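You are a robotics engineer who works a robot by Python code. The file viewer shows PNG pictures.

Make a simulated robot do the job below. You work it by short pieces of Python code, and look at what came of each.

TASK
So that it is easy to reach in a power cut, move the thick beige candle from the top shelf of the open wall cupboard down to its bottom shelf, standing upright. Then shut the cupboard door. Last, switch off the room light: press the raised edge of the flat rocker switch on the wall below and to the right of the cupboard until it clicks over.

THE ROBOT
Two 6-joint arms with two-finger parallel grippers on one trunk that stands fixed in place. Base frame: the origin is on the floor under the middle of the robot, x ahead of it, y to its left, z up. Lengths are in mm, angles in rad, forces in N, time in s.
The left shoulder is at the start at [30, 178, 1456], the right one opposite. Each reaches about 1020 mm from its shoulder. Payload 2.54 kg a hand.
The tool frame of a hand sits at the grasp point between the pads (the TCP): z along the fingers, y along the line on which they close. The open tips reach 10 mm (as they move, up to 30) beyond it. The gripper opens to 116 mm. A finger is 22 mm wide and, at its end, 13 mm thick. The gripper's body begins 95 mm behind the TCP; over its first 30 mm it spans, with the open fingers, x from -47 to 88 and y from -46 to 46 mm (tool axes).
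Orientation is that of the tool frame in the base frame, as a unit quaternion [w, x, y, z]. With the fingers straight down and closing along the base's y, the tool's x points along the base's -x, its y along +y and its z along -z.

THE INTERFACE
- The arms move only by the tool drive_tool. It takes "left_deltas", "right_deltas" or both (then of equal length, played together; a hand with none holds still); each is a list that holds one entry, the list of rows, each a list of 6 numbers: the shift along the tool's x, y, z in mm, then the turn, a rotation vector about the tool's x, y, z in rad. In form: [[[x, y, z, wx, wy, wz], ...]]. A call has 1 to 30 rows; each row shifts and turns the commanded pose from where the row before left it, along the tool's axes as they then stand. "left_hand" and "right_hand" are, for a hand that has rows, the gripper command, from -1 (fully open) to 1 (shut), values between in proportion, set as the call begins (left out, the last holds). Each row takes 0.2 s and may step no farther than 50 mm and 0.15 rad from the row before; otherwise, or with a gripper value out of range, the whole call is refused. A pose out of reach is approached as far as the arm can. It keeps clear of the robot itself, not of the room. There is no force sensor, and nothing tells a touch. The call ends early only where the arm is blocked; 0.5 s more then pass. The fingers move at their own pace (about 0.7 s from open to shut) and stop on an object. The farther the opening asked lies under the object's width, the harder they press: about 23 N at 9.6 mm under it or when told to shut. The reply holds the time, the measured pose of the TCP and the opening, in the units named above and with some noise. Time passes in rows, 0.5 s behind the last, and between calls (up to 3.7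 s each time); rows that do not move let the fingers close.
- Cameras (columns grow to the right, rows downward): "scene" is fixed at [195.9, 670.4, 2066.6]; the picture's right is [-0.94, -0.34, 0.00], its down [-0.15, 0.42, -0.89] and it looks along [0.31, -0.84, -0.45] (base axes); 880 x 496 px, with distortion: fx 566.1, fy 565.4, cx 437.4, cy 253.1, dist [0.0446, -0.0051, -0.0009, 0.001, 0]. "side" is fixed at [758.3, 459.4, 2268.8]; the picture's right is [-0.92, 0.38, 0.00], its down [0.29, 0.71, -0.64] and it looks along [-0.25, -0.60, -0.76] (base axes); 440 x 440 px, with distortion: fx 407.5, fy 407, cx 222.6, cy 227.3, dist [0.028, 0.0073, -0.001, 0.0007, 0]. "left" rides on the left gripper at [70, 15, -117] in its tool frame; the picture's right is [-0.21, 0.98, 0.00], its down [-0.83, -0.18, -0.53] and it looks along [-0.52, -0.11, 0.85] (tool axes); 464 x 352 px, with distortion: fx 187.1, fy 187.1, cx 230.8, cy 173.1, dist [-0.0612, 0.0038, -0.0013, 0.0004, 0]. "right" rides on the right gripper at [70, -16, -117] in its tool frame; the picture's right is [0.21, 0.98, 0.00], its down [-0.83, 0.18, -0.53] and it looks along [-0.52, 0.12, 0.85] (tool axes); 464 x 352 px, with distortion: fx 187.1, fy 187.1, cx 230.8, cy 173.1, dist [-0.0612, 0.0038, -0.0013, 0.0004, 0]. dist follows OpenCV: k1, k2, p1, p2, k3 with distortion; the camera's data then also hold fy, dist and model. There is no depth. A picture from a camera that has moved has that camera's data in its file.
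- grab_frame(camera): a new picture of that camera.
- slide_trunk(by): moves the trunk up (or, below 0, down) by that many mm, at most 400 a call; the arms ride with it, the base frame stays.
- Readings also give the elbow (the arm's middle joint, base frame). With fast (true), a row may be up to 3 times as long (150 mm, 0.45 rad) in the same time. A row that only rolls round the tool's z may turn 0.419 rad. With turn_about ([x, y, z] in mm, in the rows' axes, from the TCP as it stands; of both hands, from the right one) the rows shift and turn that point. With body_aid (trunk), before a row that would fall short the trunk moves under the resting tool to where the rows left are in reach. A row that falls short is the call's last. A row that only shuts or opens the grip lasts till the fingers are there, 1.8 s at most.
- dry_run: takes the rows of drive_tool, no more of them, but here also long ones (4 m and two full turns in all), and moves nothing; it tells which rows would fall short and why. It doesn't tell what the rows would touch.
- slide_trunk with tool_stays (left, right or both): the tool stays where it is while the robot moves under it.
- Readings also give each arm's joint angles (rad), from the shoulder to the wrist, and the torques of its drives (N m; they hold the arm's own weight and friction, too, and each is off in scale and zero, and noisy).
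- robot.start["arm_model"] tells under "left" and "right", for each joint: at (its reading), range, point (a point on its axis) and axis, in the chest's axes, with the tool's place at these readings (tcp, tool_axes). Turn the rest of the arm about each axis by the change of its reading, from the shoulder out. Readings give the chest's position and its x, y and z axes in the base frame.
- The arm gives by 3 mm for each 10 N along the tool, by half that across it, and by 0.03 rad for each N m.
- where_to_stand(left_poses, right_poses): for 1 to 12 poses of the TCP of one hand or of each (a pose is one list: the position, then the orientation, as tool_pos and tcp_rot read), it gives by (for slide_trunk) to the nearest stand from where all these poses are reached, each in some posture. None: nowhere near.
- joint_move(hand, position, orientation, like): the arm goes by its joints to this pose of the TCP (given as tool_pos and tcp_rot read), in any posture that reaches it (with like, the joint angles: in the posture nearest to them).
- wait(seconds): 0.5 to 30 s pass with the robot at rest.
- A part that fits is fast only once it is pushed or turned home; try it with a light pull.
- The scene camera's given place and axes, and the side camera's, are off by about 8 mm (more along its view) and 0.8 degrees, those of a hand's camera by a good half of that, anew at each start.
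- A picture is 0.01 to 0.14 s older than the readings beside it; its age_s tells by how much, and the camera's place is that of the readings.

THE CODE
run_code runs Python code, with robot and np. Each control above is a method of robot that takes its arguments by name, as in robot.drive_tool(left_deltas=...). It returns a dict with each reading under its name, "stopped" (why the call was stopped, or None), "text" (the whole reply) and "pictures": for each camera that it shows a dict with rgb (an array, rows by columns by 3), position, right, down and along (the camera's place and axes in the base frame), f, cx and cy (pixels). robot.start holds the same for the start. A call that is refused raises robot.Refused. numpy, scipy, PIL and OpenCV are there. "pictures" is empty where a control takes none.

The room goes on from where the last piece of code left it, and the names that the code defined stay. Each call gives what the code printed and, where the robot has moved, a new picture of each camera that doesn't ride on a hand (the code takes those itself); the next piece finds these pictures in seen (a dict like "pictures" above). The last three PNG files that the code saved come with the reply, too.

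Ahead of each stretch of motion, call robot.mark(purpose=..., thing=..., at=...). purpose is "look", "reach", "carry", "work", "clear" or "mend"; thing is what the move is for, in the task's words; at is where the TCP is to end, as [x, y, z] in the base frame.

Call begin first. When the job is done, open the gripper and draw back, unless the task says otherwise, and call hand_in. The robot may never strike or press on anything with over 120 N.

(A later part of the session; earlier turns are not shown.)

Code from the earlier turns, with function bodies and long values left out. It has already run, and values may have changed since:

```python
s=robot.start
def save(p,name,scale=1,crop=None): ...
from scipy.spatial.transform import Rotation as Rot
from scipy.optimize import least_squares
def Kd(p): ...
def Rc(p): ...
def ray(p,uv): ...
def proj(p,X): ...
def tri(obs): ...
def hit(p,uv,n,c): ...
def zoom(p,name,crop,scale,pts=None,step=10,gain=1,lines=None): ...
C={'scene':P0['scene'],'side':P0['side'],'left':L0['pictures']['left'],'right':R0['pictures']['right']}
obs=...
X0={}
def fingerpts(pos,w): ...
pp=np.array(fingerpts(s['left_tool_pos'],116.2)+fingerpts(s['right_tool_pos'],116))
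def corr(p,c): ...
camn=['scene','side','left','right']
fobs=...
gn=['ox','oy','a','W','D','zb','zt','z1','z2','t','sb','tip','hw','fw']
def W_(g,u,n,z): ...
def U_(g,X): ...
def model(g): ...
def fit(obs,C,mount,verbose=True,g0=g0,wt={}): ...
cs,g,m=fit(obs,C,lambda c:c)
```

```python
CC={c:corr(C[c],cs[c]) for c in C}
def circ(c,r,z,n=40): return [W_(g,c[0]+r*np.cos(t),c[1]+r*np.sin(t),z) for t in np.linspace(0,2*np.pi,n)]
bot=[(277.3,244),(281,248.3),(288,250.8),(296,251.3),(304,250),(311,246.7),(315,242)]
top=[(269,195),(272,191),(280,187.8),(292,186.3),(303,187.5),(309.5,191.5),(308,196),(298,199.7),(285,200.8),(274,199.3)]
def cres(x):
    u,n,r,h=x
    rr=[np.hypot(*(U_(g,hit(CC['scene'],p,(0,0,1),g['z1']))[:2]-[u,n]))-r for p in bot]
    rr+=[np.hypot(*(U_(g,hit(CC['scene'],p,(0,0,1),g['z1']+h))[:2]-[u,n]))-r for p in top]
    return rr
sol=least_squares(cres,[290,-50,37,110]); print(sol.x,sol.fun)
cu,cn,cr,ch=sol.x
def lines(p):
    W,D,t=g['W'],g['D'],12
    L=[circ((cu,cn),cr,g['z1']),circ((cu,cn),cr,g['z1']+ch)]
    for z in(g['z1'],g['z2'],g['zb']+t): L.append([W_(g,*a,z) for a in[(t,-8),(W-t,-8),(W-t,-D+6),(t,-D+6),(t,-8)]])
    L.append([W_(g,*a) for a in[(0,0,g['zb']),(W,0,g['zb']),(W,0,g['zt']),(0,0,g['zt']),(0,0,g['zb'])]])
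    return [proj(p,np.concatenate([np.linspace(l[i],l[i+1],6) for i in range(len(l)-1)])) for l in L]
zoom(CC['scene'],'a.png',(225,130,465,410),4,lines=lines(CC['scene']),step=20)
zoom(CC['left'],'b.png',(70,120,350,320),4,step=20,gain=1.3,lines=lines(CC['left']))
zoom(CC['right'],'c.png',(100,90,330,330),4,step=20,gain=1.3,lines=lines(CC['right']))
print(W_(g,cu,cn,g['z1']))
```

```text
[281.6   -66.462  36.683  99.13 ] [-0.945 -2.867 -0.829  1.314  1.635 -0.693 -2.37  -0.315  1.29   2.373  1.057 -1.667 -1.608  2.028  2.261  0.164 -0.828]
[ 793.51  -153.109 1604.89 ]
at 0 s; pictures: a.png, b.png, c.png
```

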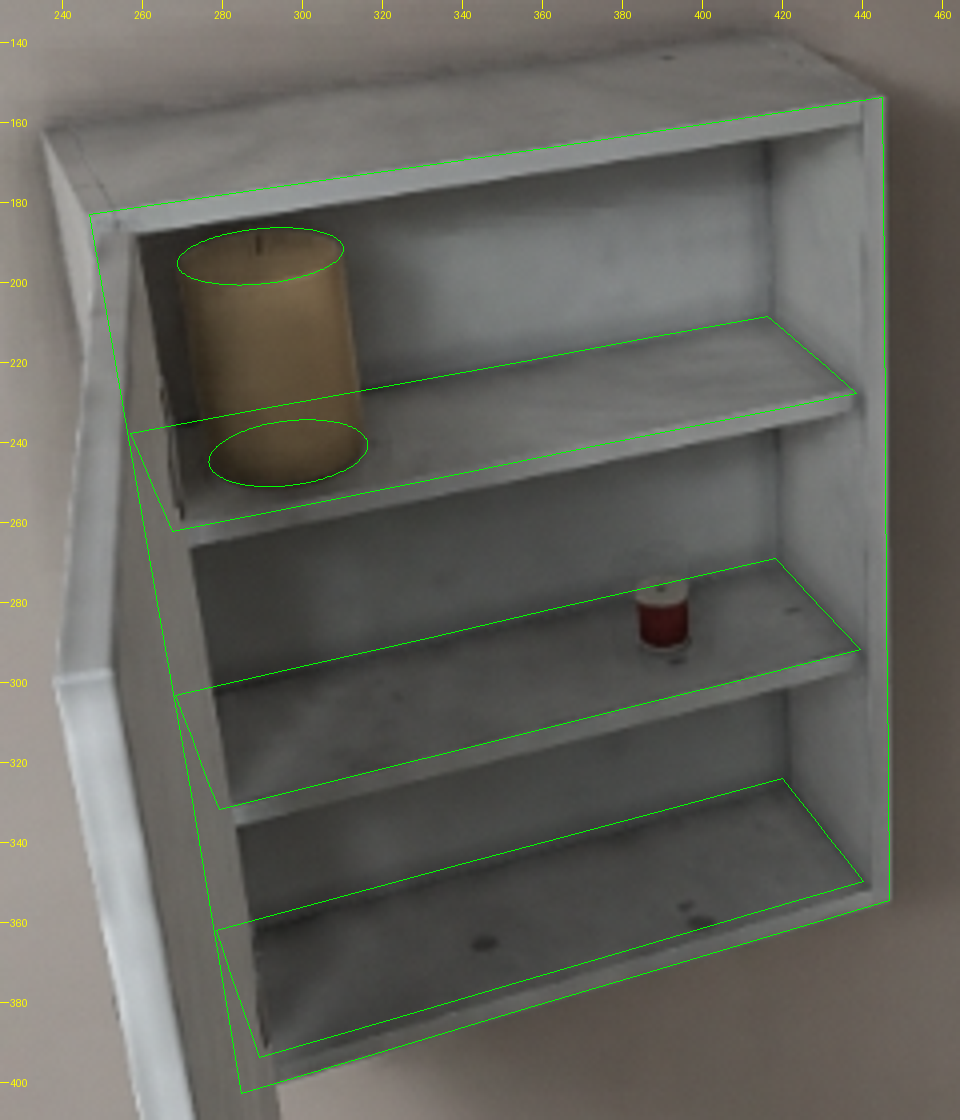

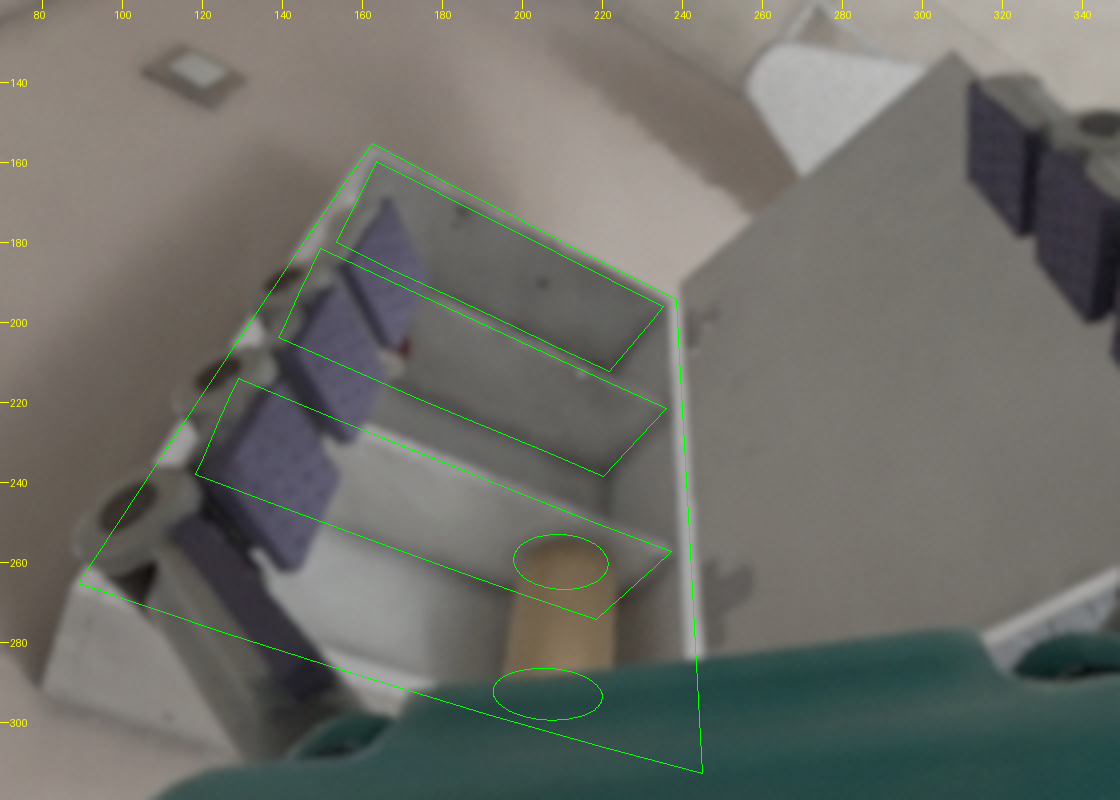

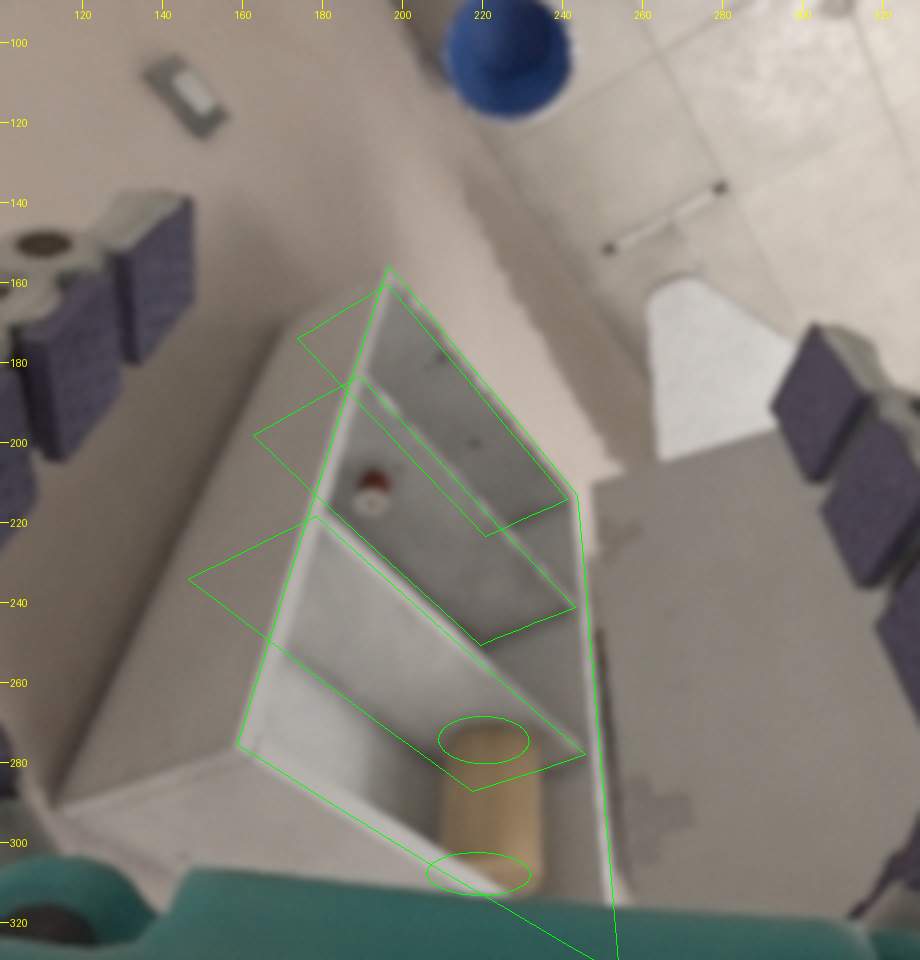

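```python
def q2R(q): return Rot.from_quat([q[1],q[2],q[3],q[0]]).as_matrix()
def R2q(R):
    q=Rot.from_matrix(R).as_quat(); return [float(q[3]),float(q[0]),float(q[1]),float(q[2])]
Rl=q2R(s['left_tcp_rot']); pl=np.array(s['left_tool_pos'])
for uv in [(346.5,151.3),(370,171),(406,199.5),(140,189.3),(124,213),(101.5,246),(423,208),(415,212),(355,262)]:
    o,v=ray(CC['left'],uv); o=Rl.T@(o-pl); v=Rl.T@v; print(uv,(o+v*(13-o[0])/v[0]).round(1))
def Ra(ax,a): return Rot.from_rotvec(np.array(ax,float)*a).as_matrix()
def fk(h,q,cz=1454.1):
    sg=1 if h=='left' else -1
    sh=np.array([30.8,sg*178.1-0.3,cz+1.4]); R=Ra([0,0,1],sg*q[0])
    el=sh+R@(353.6*np.array([np.sin(q[1]),0,np.cos(q[1])]))
    w0=el+R@(326.4*np.array([np.sin(q[3]),0,np.cos(q[3])])); w=w0+R@[100,0,0]
    R=R@Ra([-sg,0,0],q[4])@Ra([0,1,0],q[5])@Ra([-sg,0,0],q[6])@np.array([[0,0,1],[0,1,0],[-1,0,0.]])
    return w+245*R[:,2],R,[sh,el,w0,w]
for h in('left','right'):
    p,R,_=fk(h,s[h+'_joint angles']); print(p,R2q(R),_[1])
lo=np.array([-2.25,-0.907,0,0.489,-2.86,-2.0,-3.0]);hi=np.array([2.25,1.466,0,2.914,2.86,2.0,3.0])
def ik(h,p,R,q0,cz=1454.1):
    idx=[0,1,3,4,5,6]
    def f(x):
        q=np.zeros(7);q[idx]=x;p2,R2,_=fk(h,q,cz)
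        return np.r_[p2-p,200*Rot.from_matrix(R2@R.T).as_rotvec(),0.01*(x-np.array(q0)[idx])]
    so=least_squares(f,np.array(q0,float)[idx]);q=np.zeros(7);q[idx]=so.x;return q,np.linalg.norm(so.fun[:6])
uh=W_(g,1,0,0)-W_(g,0,0,0); nh=W_(g,0,1,0)-W_(g,0,0,0); zh=np.array([0,0,1.])
def ori(yaw,pitch=0,roll=0):
    # yaw: towards +u from -n ; pitch: down ; roll 0: camera up
    y,p,r=np.radians([yaw,pitch,roll]); f=np.sin(y)*uh-np.cos(y)*nh
    z=np.cos(p)*f-np.sin(p)*zh; x=np.sin(p)*f+np.cos(p)*zh
    return np.array([x,np.cross(z,x),z]).T@Ra([0,0,1],r)
for roll in(0,180):
  for q5 in(1.5,-1.5):
   for q7 in (1.5,-1.5):
    print(roll,ik('left',W_(g,262,60,1660),ori(10,0,roll),[-.3,.3,0,1.9,q5,.4,q7]))
# side wall: corner line in the scene picture, floor corner in hand pictures
for uv in[(578,100),(560,300),(545,480)]: print('corner',U_(g,hit(CC['scene'],uv,nh,nh@W_(g,0,-128,0))))
for c,uv in[('left',(163.5,87)),('left',(170,63)),('right',(181,66)),('right',(200,48))]: print(c,U_(g,hit(CC[c],uv,zh,0)))
```

```text
(346.5, 151.3) [ 13.   70.6 -19.6]
(370, 171) [ 13.   70.7 -43.6]
(406, 199.5) [ 13.   71.8 -67.2]
(140, 189.3) [ 13.  -70.5 -18.9]
(124, 213) [ 13.  -70.7 -43. ]
(101.5, 246) [ 13.  -71.4 -66.8]
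(423, 208) [ 13.   74.2 -73.3]
(415, 212) [ 13.   70.  -74.4]
(355, 262) [ 13.   37.9 -89.9]
[ 362.881   15.745 1824.425] [-9.152055875969366e-05, -8.41032169861578e-19, 0.9999999948146533, 4.466185069754776e-05] [ 110.343  138.983 1797.843]
[ 272.979 -239.208 1819.292] [-9.87707385073919e-05, 2.716876803969899e-18, 0.9999999948146532, 2.4799895123185366e-05] [ -17.057 -166.384 1805.64 ]
0 (array([-0.245,  0.223,  0.   ,  2.015,  1.571,  0.367,  1.571]), np.float64(6.879011177168398e-08))
0 (array([-0.245,  0.223,  0.   ,  2.015,  1.571,  0.367,  1.571]), np.float64(4.1603937188989394e-06))
0 (array([-0.245,  0.223,  0.   ,  2.015,  1.571,  0.367,  1.571]), np.float64(4.221175052025438e-06))
0 (array([-0.245,  0.223,  0.   ,  2.015, -1.571, -0.367, -1.571]), np.float64(5.984919727679712e-07))
180 (array([-0.245,  0.223,  0.   ,  2.015,  1.571,  0.367, -1.571]), np.float64(4.403452469345388e-06))
180 (array([-0.245,  0.223,  0.   ,  2.015,  1.571,  0.367, -1.571]), np.float64(2.2961029566362396e-07))
180 (array([-0.245,  0.223,  0.   ,  2.015, -1.571, -0.367,  1.571]), np.float64(6.188409938613025e-07))
180 (array([-0.245,  0.223,  0.   ,  2.015,  1.571,  0.367, -1.571]), np.float64(4.405442103790987e-06))
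corner [-394.958 -128.    1791.99 ]
corner [-400.667 -128.    1259.864]
corner [-407.665 -128.     579.48 ]
left [-376.125 -126.137    0.   ]
left [-406.464   97.732    0.   ]
right [-387.087 -130.199    0.   ]
right [-406.339  100.212    0.   ]
at 0 s; pictures: none, as the robot has not moved
```

```python
def edge_profile(p,v,u0,u1):
    a=p['rgb'].astype(float); r=(a[v-1:v+2,u0:u1,0]-a[v-1:v+2,u0:u1,2]).mean(0)
    return r
for c,vs,u0,u1 in[('scene',(205,220,238),264,322),('left',(268,280),190,230),('right',(282,295),205,242)]:
    for v in vs: print(c,v,dict(zip(range(u0,u1),edge_profile(C[c],v,u0,u1).round().astype(int).tolist())))
zoom(C['left'],'b.png',(180,230,260,300),10,step=10,gain=1.3)
zoom(C['right'],'c.png',(190,250,270,325),10,step=10,gain=1.3)
```

```text
scene 205 {264: 7, 265: 7, 266: 7, 267: 6, 268: 7, 269: 9, 270: 13, 271: 17, 272: 21, 273: 23, 274: 24, 275: 26, 276: 28, 277: 29, 278: 31, 279: 31, 280: 32, 281: 33, 282: 34, 283: 34, 284: 35, 285: 36, 286: 37, 287: 38, 288: 39, 289: 39, 290: 40, 291: 41, 292: 41, 293: 40, 294: 41, 295: 42, 296: 42, 297: 42, 298: 43, 299: 43, 300: 43, 301: 43, 302: 43, 303: 43, 304: 43, 305: 42, 306: 42, 307: 41, 308: 39, 309: 37, 310: 33, 311: 25, 312: 15, 313: 8, 314: 5, 315: 5, 316: 5, 317: 4, 318: 4, 319: 3, 320: 4, 321: 3}
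scene 220 {264: 10, 265: 8, 266: 7, 267: 6, 268: 7, 269: 6, 270: 7, 271: 8, 272: 11, 273: 16, 274: 19, 275: 20, 276: 22, 277: 23, 278: 24, 279: 26, 280: 27, 281: 28, 282: 29, 283: 30, 284: 31, 285: 33, 286: 33, 287: 34, 288: 34, 289: 35, 290: 36, 291: 36, 292: 36, 293: 35, 294: 36, 295: 36, 296: 36, 297: 36, 298: 36, 299: 37, 300: 37, 301: 37, 302: 37, 303: 38, 304: 37, 305: 38, 306: 38, 307: 37, 308: 37, 309: 36, 310: 36, 311: 34, 312: 31, 313: 24, 314: 14, 315: 7, 316: 4, 317: 3, 318: 3, 319: 3, 320: 3, 321: 3}
scene 238 {264: 11, 265: 11, 266: 9, 267: 6, 268: 4, 269: 4, 270: 4, 271: 5, 272: 6, 273: 7, 274: 8, 275: 10, 276: 14, 277: 17, 278: 19, 279: 20, 280: 22, 281: 23, 282: 25, 283: 26, 284: 26, 285: 28, 286: 28, 287: 28, 288: 29, 289: 30, 290: 31, 291: 31, 292: 32, 293: 32, 294: 33, 295: 34, 296: 34, 297: 34, 298: 34, 299: 34, 300: 34, 301: 34, 302: 34, 303: 34, 304: 34, 305: 33, 306: 33, 307: 33, 308: 33, 309: 33, 310: 32, 311: 31, 312: 29, 313: 28, 314: 25, 315: 19, 316: 13, 317: 8, 318: 5, 319: 4, 320: 4, 321: 4}
left 268 {190: 6, 191: 6, 192: 6, 193: 5, 194: 6, 195: 6, 196: 7, 197: 10, 198: 17, 199: 24, 200: 30, 201: 33, 202: 35, 203: 36, 204: 37, 205: 38, 206: 39, 207: 39, 208: 40, 209: 40, 210: 41, 211: 41, 212: 41, 213: 41, 214: 40, 215: 40, 216: 39, 217: 38, 218: 38, 219: 37, 220: 36, 221: 33, 222: 30, 223: 24, 224: 17, 225: 11, 226: 9, 227: 9, 228: 9, 229: 9}
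left 280 {190: 8, 191: 8, 192: 8, 193: 8, 194: 9, 195: 12, 196: 17, 197: 24, 198: 31, 199: 35, 200: 37, 201: 37, 202: 39, 203: 39, 204: 40, 205: 41, 206: 42, 207: 42, 208: 43, 209: 44, 210: 44, 211: 44, 212: 44, 213: 44, 214: 44, 215: 43, 216: 41, 217: 41, 218: 40, 219: 39, 220: 38, 221: 35, 222: 31, 223: 24, 224: 17, 225: 13, 226: 11, 227: 11, 228: 12, 229: 13}
right 282 {205: 12, 206: 11, 207: 11, 208: 11, 209: 11, 210: 16, 211: 22, 212: 28, 213: 34, 214: 36, 215: 38, 216: 40, 217: 41, 218: 42, 219: 44, 220: 44, 221: 45, 222: 46, 223: 47, 224: 47, 225: 49, 226: 49, 227: 50, 228: 50, 229: 50, 230: 50, 231: 49, 232: 47, 233: 42, 234: 33, 235: 24, 236: 16, 237: 13, 238: 11, 239: 12, 240: 11, 241: 11}
right 295 {205: 13, 206: 12, 207: 13, 208: 13, 209: 17, 210: 23, 211: 30, 212: 34, 213: 36, 214: 38, 215: 40, 216: 41, 217: 42, 218: 43, 219: 44, 220: 44, 221: 45, 222: 46, 223: 47, 224: 49, 225: 50, 226: 51, 227: 52, 228: 53, 229: 54, 230: 54, 231: 54, 232: 53, 233: 48, 234: 40, 235: 30, 236: 23, 237: 18, 238: 17, 239: 16, 240: 16, 241: 16}
at 0 s; pictures: b.png, c.png
```

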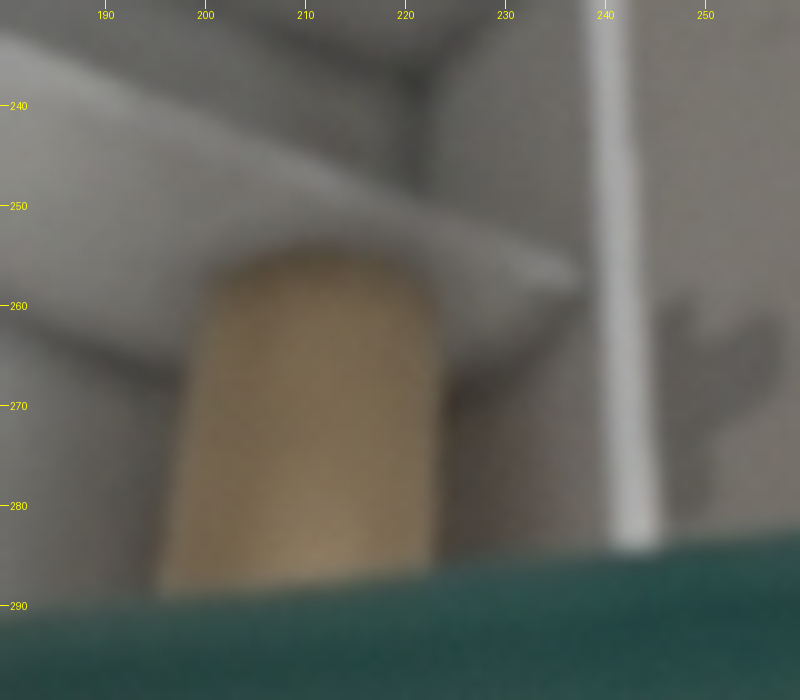

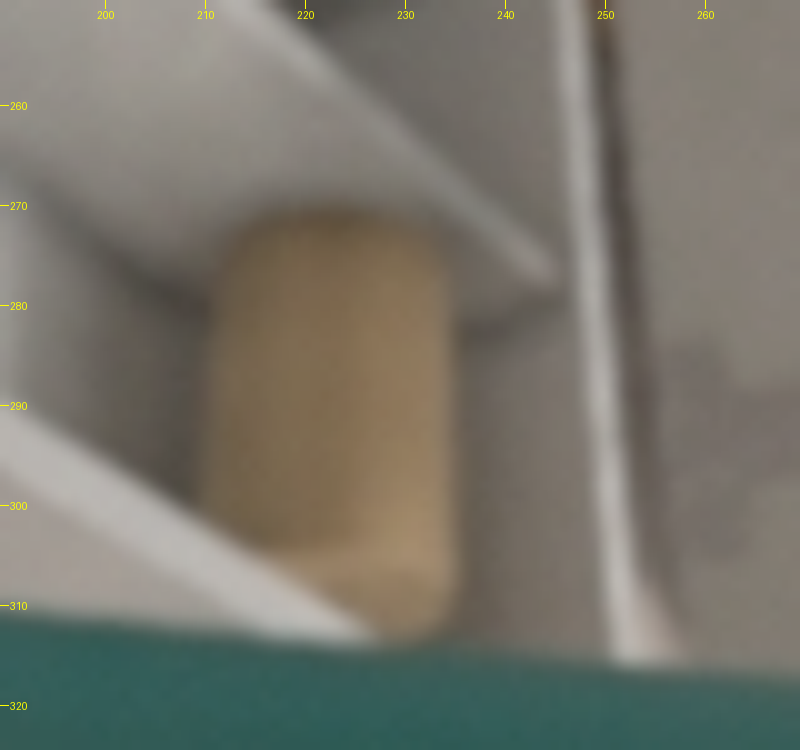

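```python
sil=[('scene',(270.3,205),1),('scene',(311.3,205),-1),('scene',(272.6,220),1),('scene',(313.3,220),-1),('scene',(275.6,238),1),('scene',(315.1,238),-1),
('left',(198.4,268),-1),('left',(223,268),1),('left',(196.7,280),-1),('left',(222.9,280),1),
('right',(211.2,282),-1),('right',(234.2,282),1),('right',(210.3,295),-1),('right',(234.5,295),1)]
def silres(x,sil,CC):
    r=[]
    for c,uv,sg in sil:
        o,v=ray(CC[c],uv); P=W_(g,x[0],x[1],0); d=v[:2]/np.linalg.norm(v[:2]); nrm=np.array([-d[1],d[0]])
        r.append((o[:2]-P[:2])@nrm-sg*x[2])
    return np.array(r)
so=least_squares(silres,[283,-60,36],args=(sil,CC)); print(so.x,so.fun)
npl=lambda n:(nh,nh@W_(g,0,n,0))
for c,uv in[('left',(239.3,255)),('left',(243,255)),('left',(240.6,280)),('left',(245,280)),('right',(246.6,275)),('right',(250.3,275)),('right',(249.4,300)),('right',(253,300))]:
    print(c,U_(g,hit(CC[c],uv,*npl(0))))
for uv in[(246.5,183),(253,182),(440.3,154),(445.5,153.5),(300,176.3),(300,182),(442,351.3),(447,354.3),(400,362),(400,367.5),(400,371)]: print(uv,U_(g,hit(CC['scene'],uv,*npl(0))))
```

```text
[283.739 -58.084  35.908] [-0.329  0.147 -0.158 -0.101 -0.388  0.675 -0.383  0.049 -0.186  0.954 -0.226 -0.122  0.056 -0.023]
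left [ 347.608   -0.    1600.133]
left [ 361.699   -0.    1595.004]
left [ 348.438   -0.    1677.635]
left [ 363.412   -0.    1673.427]
right [ 336.963   -0.    1600.075]
right [ 364.582   -0.    1587.538]
right [ 342.989   -0.    1675.696]
right [ 367.525   -0.    1667.226]
(246.5, 183) [ 358.174   -0.    1757.211]
(253, 182) [ 347.951   -0.    1757.307]
(440.3, 154) [  10.163   -0.    1757.918]
(445.5, 153.5) [  -0.54     0.    1757.378]
(300, 176.3) [ 271.587   -0.    1755.319]
(300, 182) [ 272.834   -0.    1745.407]
(442, 351.3) [  11.731   -0.    1308.311]
(447, 354.3) [  -0.467    0.    1296.159]
(400, 362) [ 111.335   -0.    1312.503]
(400, 367.5) [ 112.002   -0.    1298.055]
(400, 371) [ 112.429   -0.    1288.788]
at 0 s; pictures: none, as the robot has not moved
```

```python
cu,cn,cr=so.x
from scipy.interpolate import CubicSpline
from scipy.spatial.transform import Slerp
cmd={h:(np.array(s[h+'_tool_pos']),q2R(s[h+'_tcp_rot'])) for h in('left','right')}
last=s
def rows_from(p0,R0,poses):
    rows=[]
    for p,R in poses:
        rows.append([float(a) for a in np.r_[R0.T@(p-p0),Rot.from_matrix(R0.T@R).as_rotvec()]]); p0,R0=p,R
    return rows
def timed(dense,v=40,w=0.13,ramp_in=2.5,ramp_out=3):
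    # dense: list of poses; returns rows' poses with smooth start and stop
    P=np.array([d[0] for d in dense]); Rs=Rot.from_matrix([d[1] for d in dense])
    dp=np.linalg.norm(np.diff(P,axis=0),axis=1); dw=(Rs[:-1].inv()*Rs[1:]).magnitude()
    vv=v(np.linspace(0,1,len(dp))) if callable(v) else v
    c=np.r_[0,np.cumsum(np.maximum(np.maximum(dp/vv,dw/w),1e-9))]
    N=int(np.ceil(c[-1]+(ramp_in+ramp_out)/2))
    t=np.linspace(0,N,N*50+1); sp=np.minimum(1,np.minimum(t/max(ramp_in,1e-6),(N-t)/max(ramp_out,1e-6)))
    S=np.r_[0,np.cumsum((sp[1:]+sp[:-1])/2)]; S=np.clip(S/S[-1]*c[-1],0,c[-1])[50::50]
    sl=Slerp(c,Rs)
    return [(np.array([np.interp(a,c,P[:,i]) for i in range(3)]),sl(a).as_matrix()) for a in S]
def line(a,b,n=40):
    sl=Slerp([0,1],Rot.from_matrix([a[1],b[1]]))
    return [(a[0]+(b[0]-a[0])*t,sl(t).as_matrix()) for t in np.linspace(0,1,n)]
def meas(h,r=None):
    r=r or last; return np.array(r[h+'_tool_pos']),q2R(r[h+'_tcp_rot'])
def show(h,r):
    p,R=meas(h,r); print('stopped',r['stopped'],'t',r['t'],'| UNZ',U_(g,p).round(1),'err',(p-cmd[h][0]).round(1),Rot.from_matrix(R@cmd[h][1].T).as_rotvec().round(3),'w',r[h+'_width'],'\n q',r[h+'_joint angles'],'tq',r[h+'_joint torques'],'chest',r['chest position'])
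def go(h,poses,grip=None,dry=False,**kw):
    global last
    rows=rows_from(*cmd[h],poses)
    if dry:
        A=np.array(rows); print(len(rows),'rows; max',np.linalg.norm(A[:,:3],axis=1).max().round(1),np.linalg.norm(A[:,3:],axis=1).max().round(3))
        r=robot.dry_run(**{h+'_deltas':[rows]}); print(r['text']); return r
    a={h+'_deltas':[rows]}
    if grip is not None: a[h+'_hand']=float(grip)
    r=robot.drive_tool(**a,**kw); last=r; cmd[h]=poses[-1]; show(h,r)
    if r['stopped']: print(r['text'])
    return r
gw=lambda w:1-2*w/116.
YAW=15; Rg=ori(YAW); zg=1660
pg=W_(g,cu,cn,zg)-5*Rg[:,2]
pre=pg-125*Rg[:,2]
q0=np.array(s['left_joint angles']); q1,e=ik('left',pre,Rg,[-.3,.3,0,1.9,1.5,.4,1.5]); print(q1,e)
dense=[]
pa,Ra0,_=fk('left',q0)
for t in np.linspace(0,1,61):
    q=q0+(q1-q0)*t; p,R,J=fk('left',q)
    dense.append((p+(1-t)*(cmd['left'][0]-pa),R))
    if int(round(t*60))%6==0: print(round(t,1),U_(g,p).round(0),p.round(0),'wrist',U_(g,J[3]).round(0),'cam',U_(g,p+R@[88,15,-117]).round(0))
path=timed(dense,v=40,w=0.135)
go('left',path,dry=True);
```

```text
[-0.303  0.174  0.     2.027  1.571  0.221  1.571] 1.6765542556251533e-07
0.0 [  96.  357. 1824.] [ 363.   16. 1824.] wrist [  96.  357. 2069.] cam [  45.  430. 1941.]
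0.1 [  89.  283. 1802.] [ 410.  -42. 1802.] wrist [ 113.  327. 2041.] cam [  39.  368. 1911.]
0.2 [  84.  214. 1784.] [ 456.  -94. 1784.] wrist [ 129.  301. 2008.] cam [  35.  309. 1885.]
0.3 [  85.  153. 1770.] [ 499. -137. 1770.] wrist [ 145.  280. 1971.] cam [  34.  254. 1864.]
0.4 [  92.  102. 1760.] [ 541. -168. 1760.] wrist [ 158.  265. 1930.] cam [  39.  207. 1848.]
0.5 [ 106.   62. 1751.] [ 578. -186. 1751.] wrist [ 170.  257. 1886.] cam [  51.  169. 1836.]
0.6 [ 127.   36. 1741.] [ 612. -190. 1741.] wrist [ 179.  254. 1841.] cam [  71.  143. 1826.]
0.7 [ 154.   23. 1729.] [ 640. -180. 1729.] wrist [ 186.  257. 1794.] cam [  98.  130. 1814.]
0.8 [ 185.   25. 1712.] [ 661. -157. 1712.] wrist [ 189.  267. 1748.] cam [ 131.  131. 1799.]
0.9 [ 218.   40. 1690.] [ 673. -123. 1690.] wrist [ 190.  283. 1703.] cam [ 168.  147. 1777.]
1.0 [ 250.   67. 1660.] [ 677.  -81. 1660.] wrist [ 187.  304. 1660.] cam [ 205.  177. 1748.]
24 rows; max 38.7 0.134
every row is in reach
at 0 s; pictures: scene, side
```

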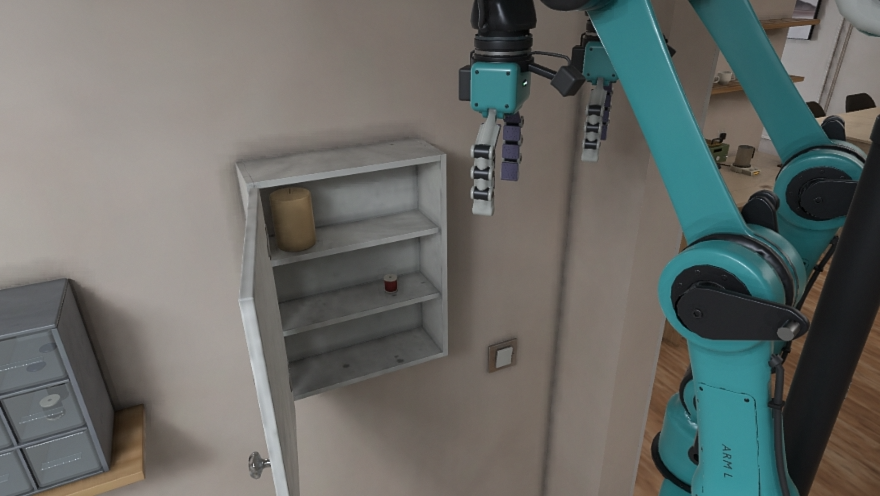

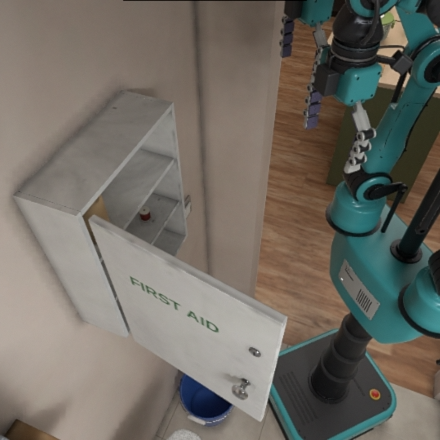

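```python
def bez(P,t):
    P=[np.array(p,float) for p in P]
    while len(P)>1: P=[a+(b-a)*t for a,b in zip(P[:-1],P[1:])]
    return P[0]
def check(h,poses,q,cz=None,every=2):
    cz=cz or last['chest position'][2]
    for i,(p,R) in enumerate(poses):
        q,e=ik(h,p,R,q,cz); J=fk(h,q,cz)[2]
        if i%every==0 or i==len(poses)-1: print(i,U_(g,p).round(0),'wr',U_(g,J[3]).round(0),'el',U_(g,J[1]).round(0),q.round(2),round(e,1))
    return q
B=[cmd['left'][0],W_(g,170,230,1700),pre-80*Rg[:,2],pre]
sl=Slerp([0,1],Rot.from_matrix([cmd['left'][1],Rg]))
d2=[(bez(B,t),dense[i][1]) for i,t in enumerate(np.linspace(0,1,61))]
path=timed(d2,v=40,w=0.135)
check('left',path,q0)
go('left',path,dry=True);
```

```text
0 [ 100.  351. 1819.] wr [ 103.  356. 2064.] el [   4.  629. 1799.] [-0.44  0.24  0.    0.62  0.02  1.56  0.45] 0.0
2 [ 118.  321. 1791.] wr [ 141.  362. 2031.] el [  -5.  666. 1806.] [-0.34  0.13  0.    0.81  0.16  1.46  0.46] 0.0
4 [ 139.  286. 1760.] wr [ 183.  371. 1985.] el [ -14.  690. 1809.] [-0.23  0.06  0.    1.    0.35  1.37  0.49] 0.0
6 [ 158.  254. 1734.] wr [ 217.  380. 1936.] el [ -21.  702. 1809.] [-0.15  0.02  0.    1.17  0.55  1.3   0.55] 0.0
8 [ 175.  224. 1714.] wr [ 241.  385. 1886.] el [ -25.  707. 1809.] [-0.1  -0.    0.    1.33  0.73  1.23  0.63] 0.0
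10 [ 191.  197. 1697.] wr [ 256.  388. 1837.] el [ -25.  707. 1809.] [-0.07 -0.    0.    1.48  0.89  1.15  0.75] 0.0
12 [ 205.  172. 1684.] wr [ 260.  385. 1791.] el [ -22.  704. 1809.] [-0.06  0.01  0.    1.63  1.04  1.04  0.89] 0.0
14 [ 218.  148. 1675.] wr [ 257.  378. 1750.] el [ -17.  698. 1809.] [-0.08  0.03  0.    1.75  1.17  0.91  1.03] 0.0
16 [ 229.  125. 1668.] wr [ 245.  365. 1715.] el [ -10.  689. 1808.] [-0.12  0.06  0.    1.86  1.29  0.76  1.18] 0.0
18 [ 238.  104. 1663.] wr [ 227.  347. 1687.] el [  -4.  678. 1807.] [-0.18  0.1   0.    1.95  1.39  0.57  1.33] 0.0
20 [ 246.   83. 1661.] wr [ 205.  324. 1668.] el [   1.  664. 1806.] [-0.25  0.14  0.    2.01  1.49  0.38  1.48] 0.0
22 [ 250.   69. 1660.] wr [ 189.  306. 1661.] el [   4.  654. 1804.] [-0.3   0.17  0.    2.03  1.56  0.24  1.56] 0.0
23 [ 250.   67. 1660.] wr [ 187.  304. 1660.] el [   4.  652. 1804.] [-0.3   0.17  0.    2.03  1.57  0.22  1.57] 0.0
24 rows; max 27.1 0.133
every row is in reach
at 0 s; pictures: scene, side
```

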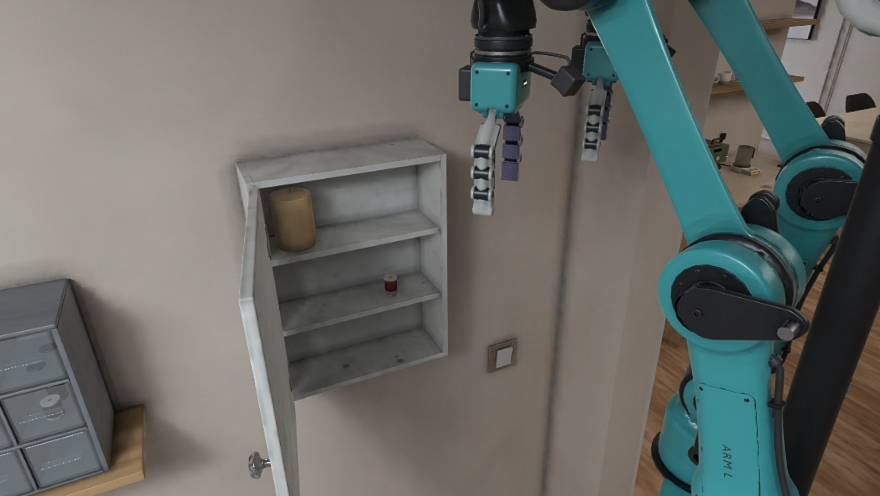

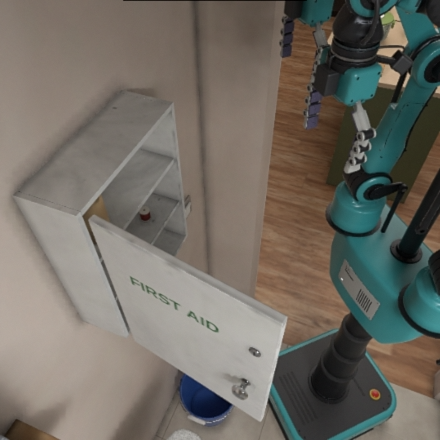

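```python
robot.mark(purpose='reach',thing='thick beige candle',at=[float(a) for a in pg])
r=go('left',path,grip=gw(88))
L1=robot.grab_frame(camera='left'); C['left1']=L1['pictures']['left']; last=L1; show('left',L1)
CC['left1']=corr(C['left1'],cs['left'])
zoom(CC['left1'],'a.png',(0,0,464,352),3,step=20,lines=None,gain=1.2)
zoom(CC['left1'],'b.png',(0,0,464,352),3,step=20,lines=lines(CC['left1']),gain=1.2)
```

```text
stopped None t 5.9 | UNZ [ 250.3   70.9 1661.1] err [-2.3  2.5  1.1] [0.003 0.001 0.004] w 87.8 
 q [-0.304, 0.159, 0.0, 2.019, 1.576, 0.218, 1.564] tq [-1.22, -18.93, 0.62, -11.8, 0.64, -0.02, -0.31] chest [3.4, -0.4, 1454.1]
Traceback (most recent call last):
  File "code13", line 4, in <module>
    L1=robot.grab_frame(camera='left'); C['left1']=L1['pictures']['left']; last=L1; show('left',L1)
                                                                                    ~~~~^^^^^^^^^^^
  File "code11", line 29, in show
    p,R=meas(h,r); print('stopped',r['stopped'],'t',r['t'],'| UNZ',U_(g,p).round(1),'err',(p-cmd[h][0]).round(1),Rot.from_matrix(R@cmd[h][1].T).as_rotvec().round(3),'w',r[h+'_width'],'\n q',r[h+'_joint angles'],'tq',r[h+'_joint torques'],'chest',r['chest position'])
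        ~~~~^^^^^
  File "code11", line 27, in meas
    r=r or last; return np.array(r[h+'_tool_pos']),q2R(r[h+'_tcp_rot'])
                                 ~^^^^^^^^^^^^^^^
KeyError: 'left_tool_pos'
at 6 s; pictures: scene, side
```

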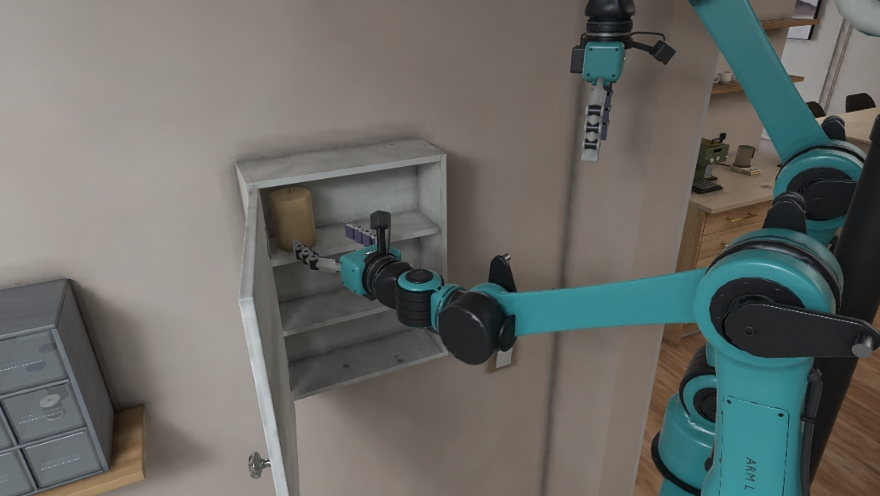

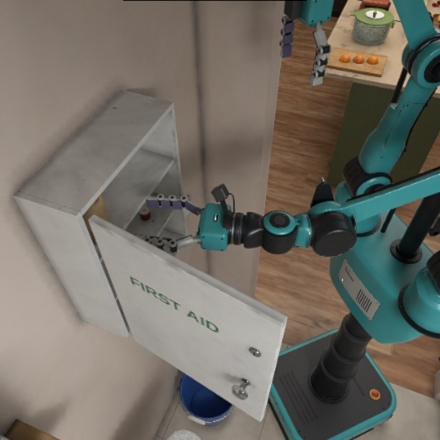

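```python
last=r
CC['left1']=corr(C['left1'],cs['left'])
p,R=meas('left'); print(R.T@(C['left1']['position']-p))
zoom(CC['left1'],'a.png',(0,0,464,352),3,step=20,lines=None,gain=1.2)
zoom(CC['left1'],'b.png',(0,0,464,352),3,step=20,lines=lines(CC['left1']),gain=1.2)
```

```text
[  69.595   16.984 -117.336]
at 6 s; pictures: a.png, b.png
```

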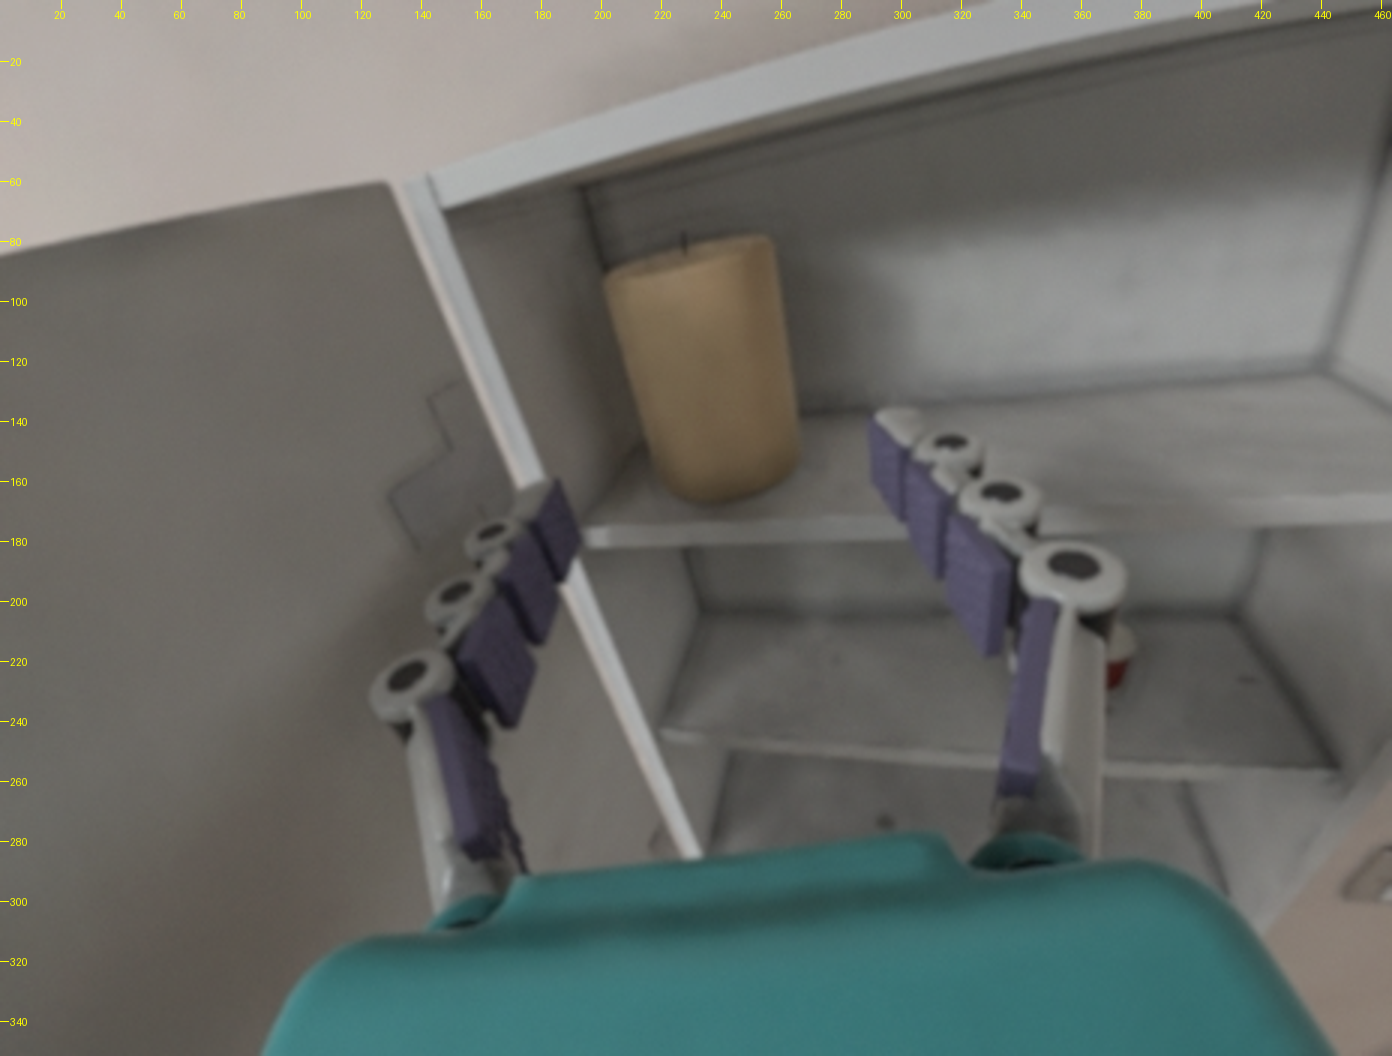

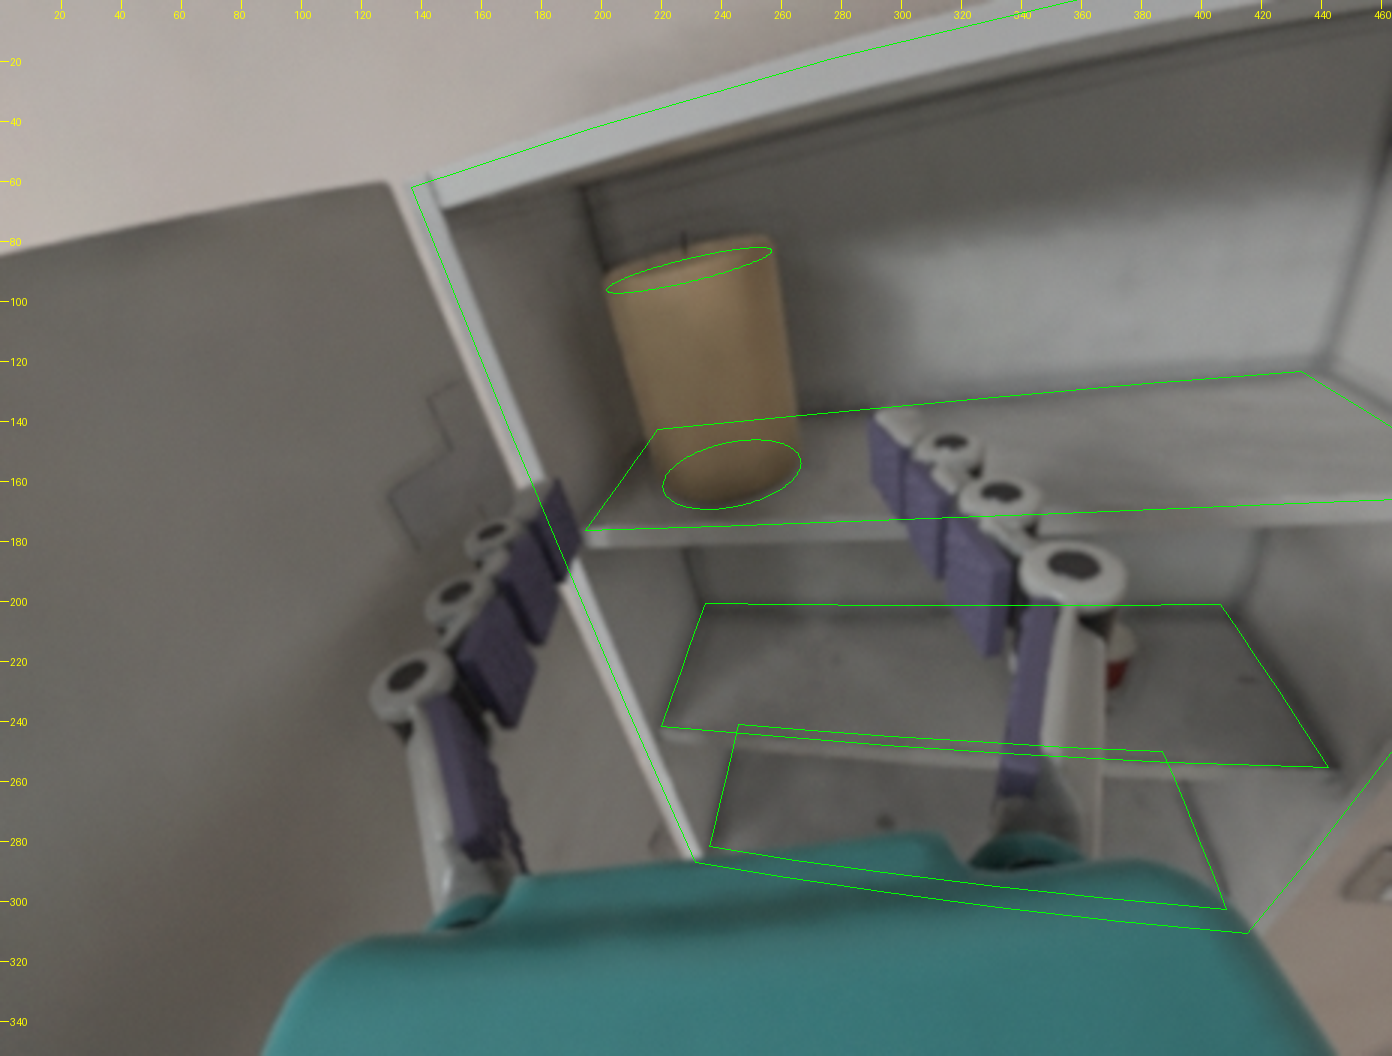

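```python
S1=seen
obs['TFR'].pop('left',None)
obs['TFL']['left1']=(133.2,59.8); obs['S1L']['left1']=(195.2,174.8); obs['S2L']['left1']=(220.5,242.8); obs['S2R']['left1']=(445.5,255.5)
obs['spot2']['left1']=(294.5,273.2)
obs['spot4']=dict(left1=(415.2,225.8),scene=(422.5,282),side=(158.7,198.7))
obs['b1R']=dict(left1=(441.2,122.8),scene=(417,209.5))
obs['b2R']=dict(left1=(411.2,204.2),scene=(419,270.5))
obs['b2L']=dict(left1=(233.2,203.2),left=(221,237.5))
obs['wick']=dict(left1=(227.8,84.2),scene=(289.1,193))
obs['wickT']=dict(left1=(227.5,76.8),scene=(288.9,188.2))
obs['doorHTi']=dict(left1=(128.5,59.8),scene=(257.5,187.5),side=(92.5,214.5))
mount=lambda c:c.rstrip('0123456789')
g_old=dict(g)
cs,g,m=fit(obs,C,mount,g0=g)
uh=W_(g,1,0,0)-W_(g,0,0,0); nh=W_(g,0,1,0)-W_(g,0,0,0)
CC={c:corr(C[c],cs[mount(c)]) for c in C}
for v in (100,120,140): print(v,dict(zip(range(198,272),edge_profile(C['left1'],v,198,272).round().astype(int).tolist())))
```

```text
TBL side [1.6 0.1]
TBR scene [-1.4 -0.8]
TBR left [0.1 1.1]
S1R right [-1.9  1.6]
S2R right [-1.3  0.5]
S1L right [0.8 1.3]
sw side [-0.2  1.8]
f scene 2 [-0.1 -0.7]
f scene 3 [-0.5 -0.2]
f scene 7 [0.4 0.8]
f side 2 [-0.  -0.3]
f side 3 [-0.3 -0.2]
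f side 6 [0.1 0.1]
f side 7 [ 0. -0.]
f left 0 [ 0.4 -0.1]
f left 1 [-0.3  0.5]
f left 2 [-1.  -0.7]
f left 3 [-0.3 -0. ]
f right 4 [-0.1 -0.3]
f right 5 [-0.3 -0.8]
f right 6 [0.1 1.4]
f right 7 [ 0.4 -0.2]
{'ox': (545.546, 1.199), 'oy': (-303.431, 1.41), 'a': (0.787, 0.004), 'W': (355.977, 1.594), 'D': (126.237, 1.771), 'zb': (1299.639, 3.111), 'zt': (1757.738, 0.931), 'z1': (1608.54, 2.293), 'z2': (1460.561, 2.784), 't': (14.375, 1.452), 'sb': (7.772, 2.029), 'tip': (9.63, 0.996), 'hw': (58.452, 0.633), 'fw': (10.796, 0.327)}
scene [-5.322 -3.622 12.499  0.001 -0.007  0.011]
side [2.608 1.678 8.168 0.    0.011 0.011]
left [-6.386  0.253 -5.887  0.006 -0.002  0.002]
right [ 2.972 -3.44   3.739 -0.005  0.01  -0.003]
spool [ 660. -274. 1492.] [ 101.9  -60.4 1492.2]
spot1 [ 631. -237. 1311.] [ 107.1  -13.5 1310.9]
spot2 [ 733. -184. 1310.] [ 217.2  -48.7 1310.3]
spot3 [ 668. -331. 1759.] [  66.5 -105.9 1759. ]
doorTO [ 579.  255. 1758.] [ 419.1  371.  1757.7]
doorTI [ 569.  246. 1756.] [ 405.8  371.7 1756.4]
doorBI [ 568.  248. 1305.] [ 406.6  373.3 1304.9]
doorHTo [ 783.  -36. 1756.] [ 356.4   20.6 1756.1]
doorHBi [ 770.  -43. 1306.] [ 343.    24.9 1305.8]
knob [ 624.  234. 1485.] [ 436.5  323.7 1484.6]
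sw [ 470. -539. 1147.] [-220.3 -113.  1146.6]
spot4 [ 608. -324. 1462.] [  29.3  -59.1 1462.2]
b1R [ 631. -362. 1613.] [  18.7 -101.6 1612.9]
b2R [ 632. -366. 1465.] [  16.5 -105.9 1464.8]
b2L [ 923. -158. 1412.] [ 369.1 -165.  1412.1]
wick [ 787. -145. 1709.] [ 282.6  -58.8 1708.8]
wickT [ 787. -147. 1717.] [ 281.5  -60.6 1717. ]
doorHTi [ 773.  -45. 1756.] [ 343.8   21.7 1756.1]
100 {198: 9, 199: 10, 200: 11, 201: 15, 202: 20, 203: 27, 204: 32, 205: 34, 206: 36, 207: 37, 208: 39, 209: 40, 210: 41, 211: 42, 212: 43, 213: 43, 214: 43, 215: 43, 216: 44, 217: 44, 218: 44, 219: 43, 220: 42, 221: 43, 222: 44, 223: 44, 224: 43, 225: 43, 226: 43, 227: 43, 228: 44, 229: 44, 230: 45, 231: 46, 232: 46, 233: 46, 234: 47, 235: 47, 236: 48, 237: 47, 238: 45, 239: 45, 240: 45, 241: 45, 242: 44, 243: 44, 244: 44, 245: 43, 246: 43, 247: 42, 248: 40, 249: 40, 250: 39, 251: 39, 252: 38, 253: 37, 254: 36, 255: 36, 256: 37, 257: 35, 258: 33, 259: 29, 260: 22, 261: 15, 262: 11, 263: 8, 264: 7, 265: 7, 266: 7, 267: 8, 268: 8, 269: 7, 270: 8, 271: 8}
120 {198: 11, 199: 11, 200: 11, 201: 11, 202: 11, 203: 11, 204: 11, 205: 11, 206: 12, 207: 18, 208: 24, 209: 29, 210: 32, 211: 34, 212: 35, 213: 36, 214: 38, 215: 39, 216: 39, 217: 39, 218: 39, 219: 39, 220: 39, 221: 39, 222: 39, 223: 39, 224: 40, 225: 39, 226: 39, 227: 40, 228: 41, 229: 40, 230: 40, 231: 39, 232: 40, 233: 39, 234: 39, 235: 39, 236: 39, 237: 39, 238: 40, 239: 40, 240: 40, 241: 41, 242: 41, 243: 40, 244: 41, 245: 41, 246: 41, 247: 41, 248: 40, 249: 39, 250: 39, 251: 39, 252: 38, 253: 39, 254: 38, 255: 38, 256: 37, 257: 37, 258: 37, 259: 36, 260: 34, 261: 31, 262: 26, 263: 19, 264: 13, 265: 9, 266: 8, 267: 8, 268: 7, 269: 7, 270: 7, 271: 8}
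140 {198: 11, 199: 11, 200: 10, 201: 11, 202: 10, 203: 10, 204: 11, 205: 11, 206: 12, 207: 12, 208: 11, 209: 11, 210: 11, 211: 12, 212: 14, 213: 19, 214: 24, 215: 28, 216: 31, 217: 33, 218: 34, 219: 35, 220: 36, 221: 36, 222: 37, 223: 37, 224: 38, 225: 38, 226: 39, 227: 38, 228: 38, 229: 38, 230: 37, 231: 37, 232: 38, 233: 38, 234: 38, 235: 37, 236: 37, 237: 38, 238: 38, 239: 39, 240: 38, 241: 38, 242: 38, 243: 38, 244: 38, 245: 39, 246: 39, 247: 38, 248: 39, 249: 39, 250: 39, 251: 39, 252: 38, 253: 38, 254: 37, 255: 37, 256: 36, 257: 36, 258: 36, 259: 35, 260: 35, 261: 34, 262: 33, 263: 31, 264: 28, 265: 22, 266: 15, 267: 11, 268: 8, 269: 6, 270: 6, 271: 6}
at 6 s; pictures: none, as the robot has not moved
```

```python
sil+= [('left1',(202.3,100),1),('left1',(260,100),-1),('left1',(207.6,120),1),('left1',(262.6,120),-1),('left1',(213.6,140),1),('left1',(265,140),-1)]
so=least_squares(silres,[283,-60,36],args=(sil,CC)); print(so.x,so.fun)
cu,cn,cr=so.x
p,R=meas('left'); 
print('candle in tool',R.T@(W_(g,cu,cn,1660)-p))
for uv in[(147,69),(160,105),(180,157),(193,185),(219,240)]: print('inner edge',U_(g,hit(CC['left1'],uv,*npl(0))))
for uv in[(233,167.3),(250,165.3)]: print('bottom rim',U_(g,hit(CC['left1'],uv,zh,g['z1'])))
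for uv in[(200,50),(280,23),(240,37)]: print('ceiling edge',U_(g,hit(CC['left1'],uv,*npl(0))))
# finger tips in camera
for uv,x in[((184.5,159.5),11),((192.5,180),-11),((290,138),11),((289.5,160),-11)]:
    o,v=ray(CC['left1'],uv); o=R.T@(o-p); v=R.T@v; print(uv,(o+v*(x-o[0])/v[0]).round(1))
```

```text
[282.317 -58.264  35.698] [-0.339  0.199 -0.19  -0.067 -0.445  0.679 -0.713 -0.519 -0.55   0.349 -0.061 -0.053  0.146 -0.018  0.155 -0.21   0.693  0.048  0.374  0.536]
candle in tool [ -0.823   2.078 130.042]
inner edge [ 344.646   -0.    1746.018]
inner edge [ 345.861   -0.    1709.368]
inner edge [ 346.941   -0.    1643.346]
inner edge [ 344.459   -0.    1598.293]
inner edge [ 337.838   -0.    1478.401]
bottom rim [ 289.514  -24.741 1608.54 ]
bottom rim [ 266.12   -27.507 1608.54 ]
ceiling edge [ 282.996   -0.    1748.116]
ceiling edge [ 212.891   -0.    1751.205]
ceiling edge [ 245.479   -0.    1749.139]
(184.5, 159.5) [ 11.  -42.4  16.6]
(192.5, 180) [-11.  -43.   17.9]
(290, 138) [11.  45.5 17.1]
(289.5, 160) [-11.   44.8  20.8]
at 6 s; pictures: none, as the robot has not moved
```

```python
def campose(h='left',n=4):
    ps=[];Rs=[]
    tp=np.array([70,15 if h=='left' else -16,-117.])
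    Mt=Rc(dict(right=[-0.21,0.98,0],down=[-0.83,-0.18,-0.53],along=[-0.52,-0.11,0.85]))
    Mt=q2R(s[h+'_tcp_rot']).T@Rc(C[h])
    ims=[]
    for i in range(n):
        f=robot.grab_frame(camera=h)['pictures'][h]; ims.append(f['rgb'].astype(float))
        R=Rc(f)@Mt.T; ps.append(f['position']-R@tp); Rs.append(R)
    f=dict(f); f['rgb']=np.mean(ims,0).astype(np.uint8)
    return np.array(ps),Rot.from_matrix(Rs),f
ps,Rs,f=campose()
print(ps,(Rs*Rot.from_matrix(cmd['left'][1]).inv()).as_rotvec(),meas('left')[0],cmd['left'][0],fk('left',last['left_joint angles'])[0])
```

```text
[[ 673.188  -79.654 1660.95 ]
 [ 673.188  -79.654 1660.95 ]
 [ 673.188  -79.654 1660.95 ]
 [ 673.188  -79.654 1660.95 ]] [[ 0.002 -0.001  0.005]
 [ 0.002 -0.001  0.005]
 [ 0.002 -0.001  0.005]
 [ 0.002 -0.001  0.005]] [ 674.3  -78.1 1661.1] [ 676.564  -80.593 1660.   ] [ 672.678  -79.106 1663.471]
at 6 s; pictures: none, as the robot has not moved
```

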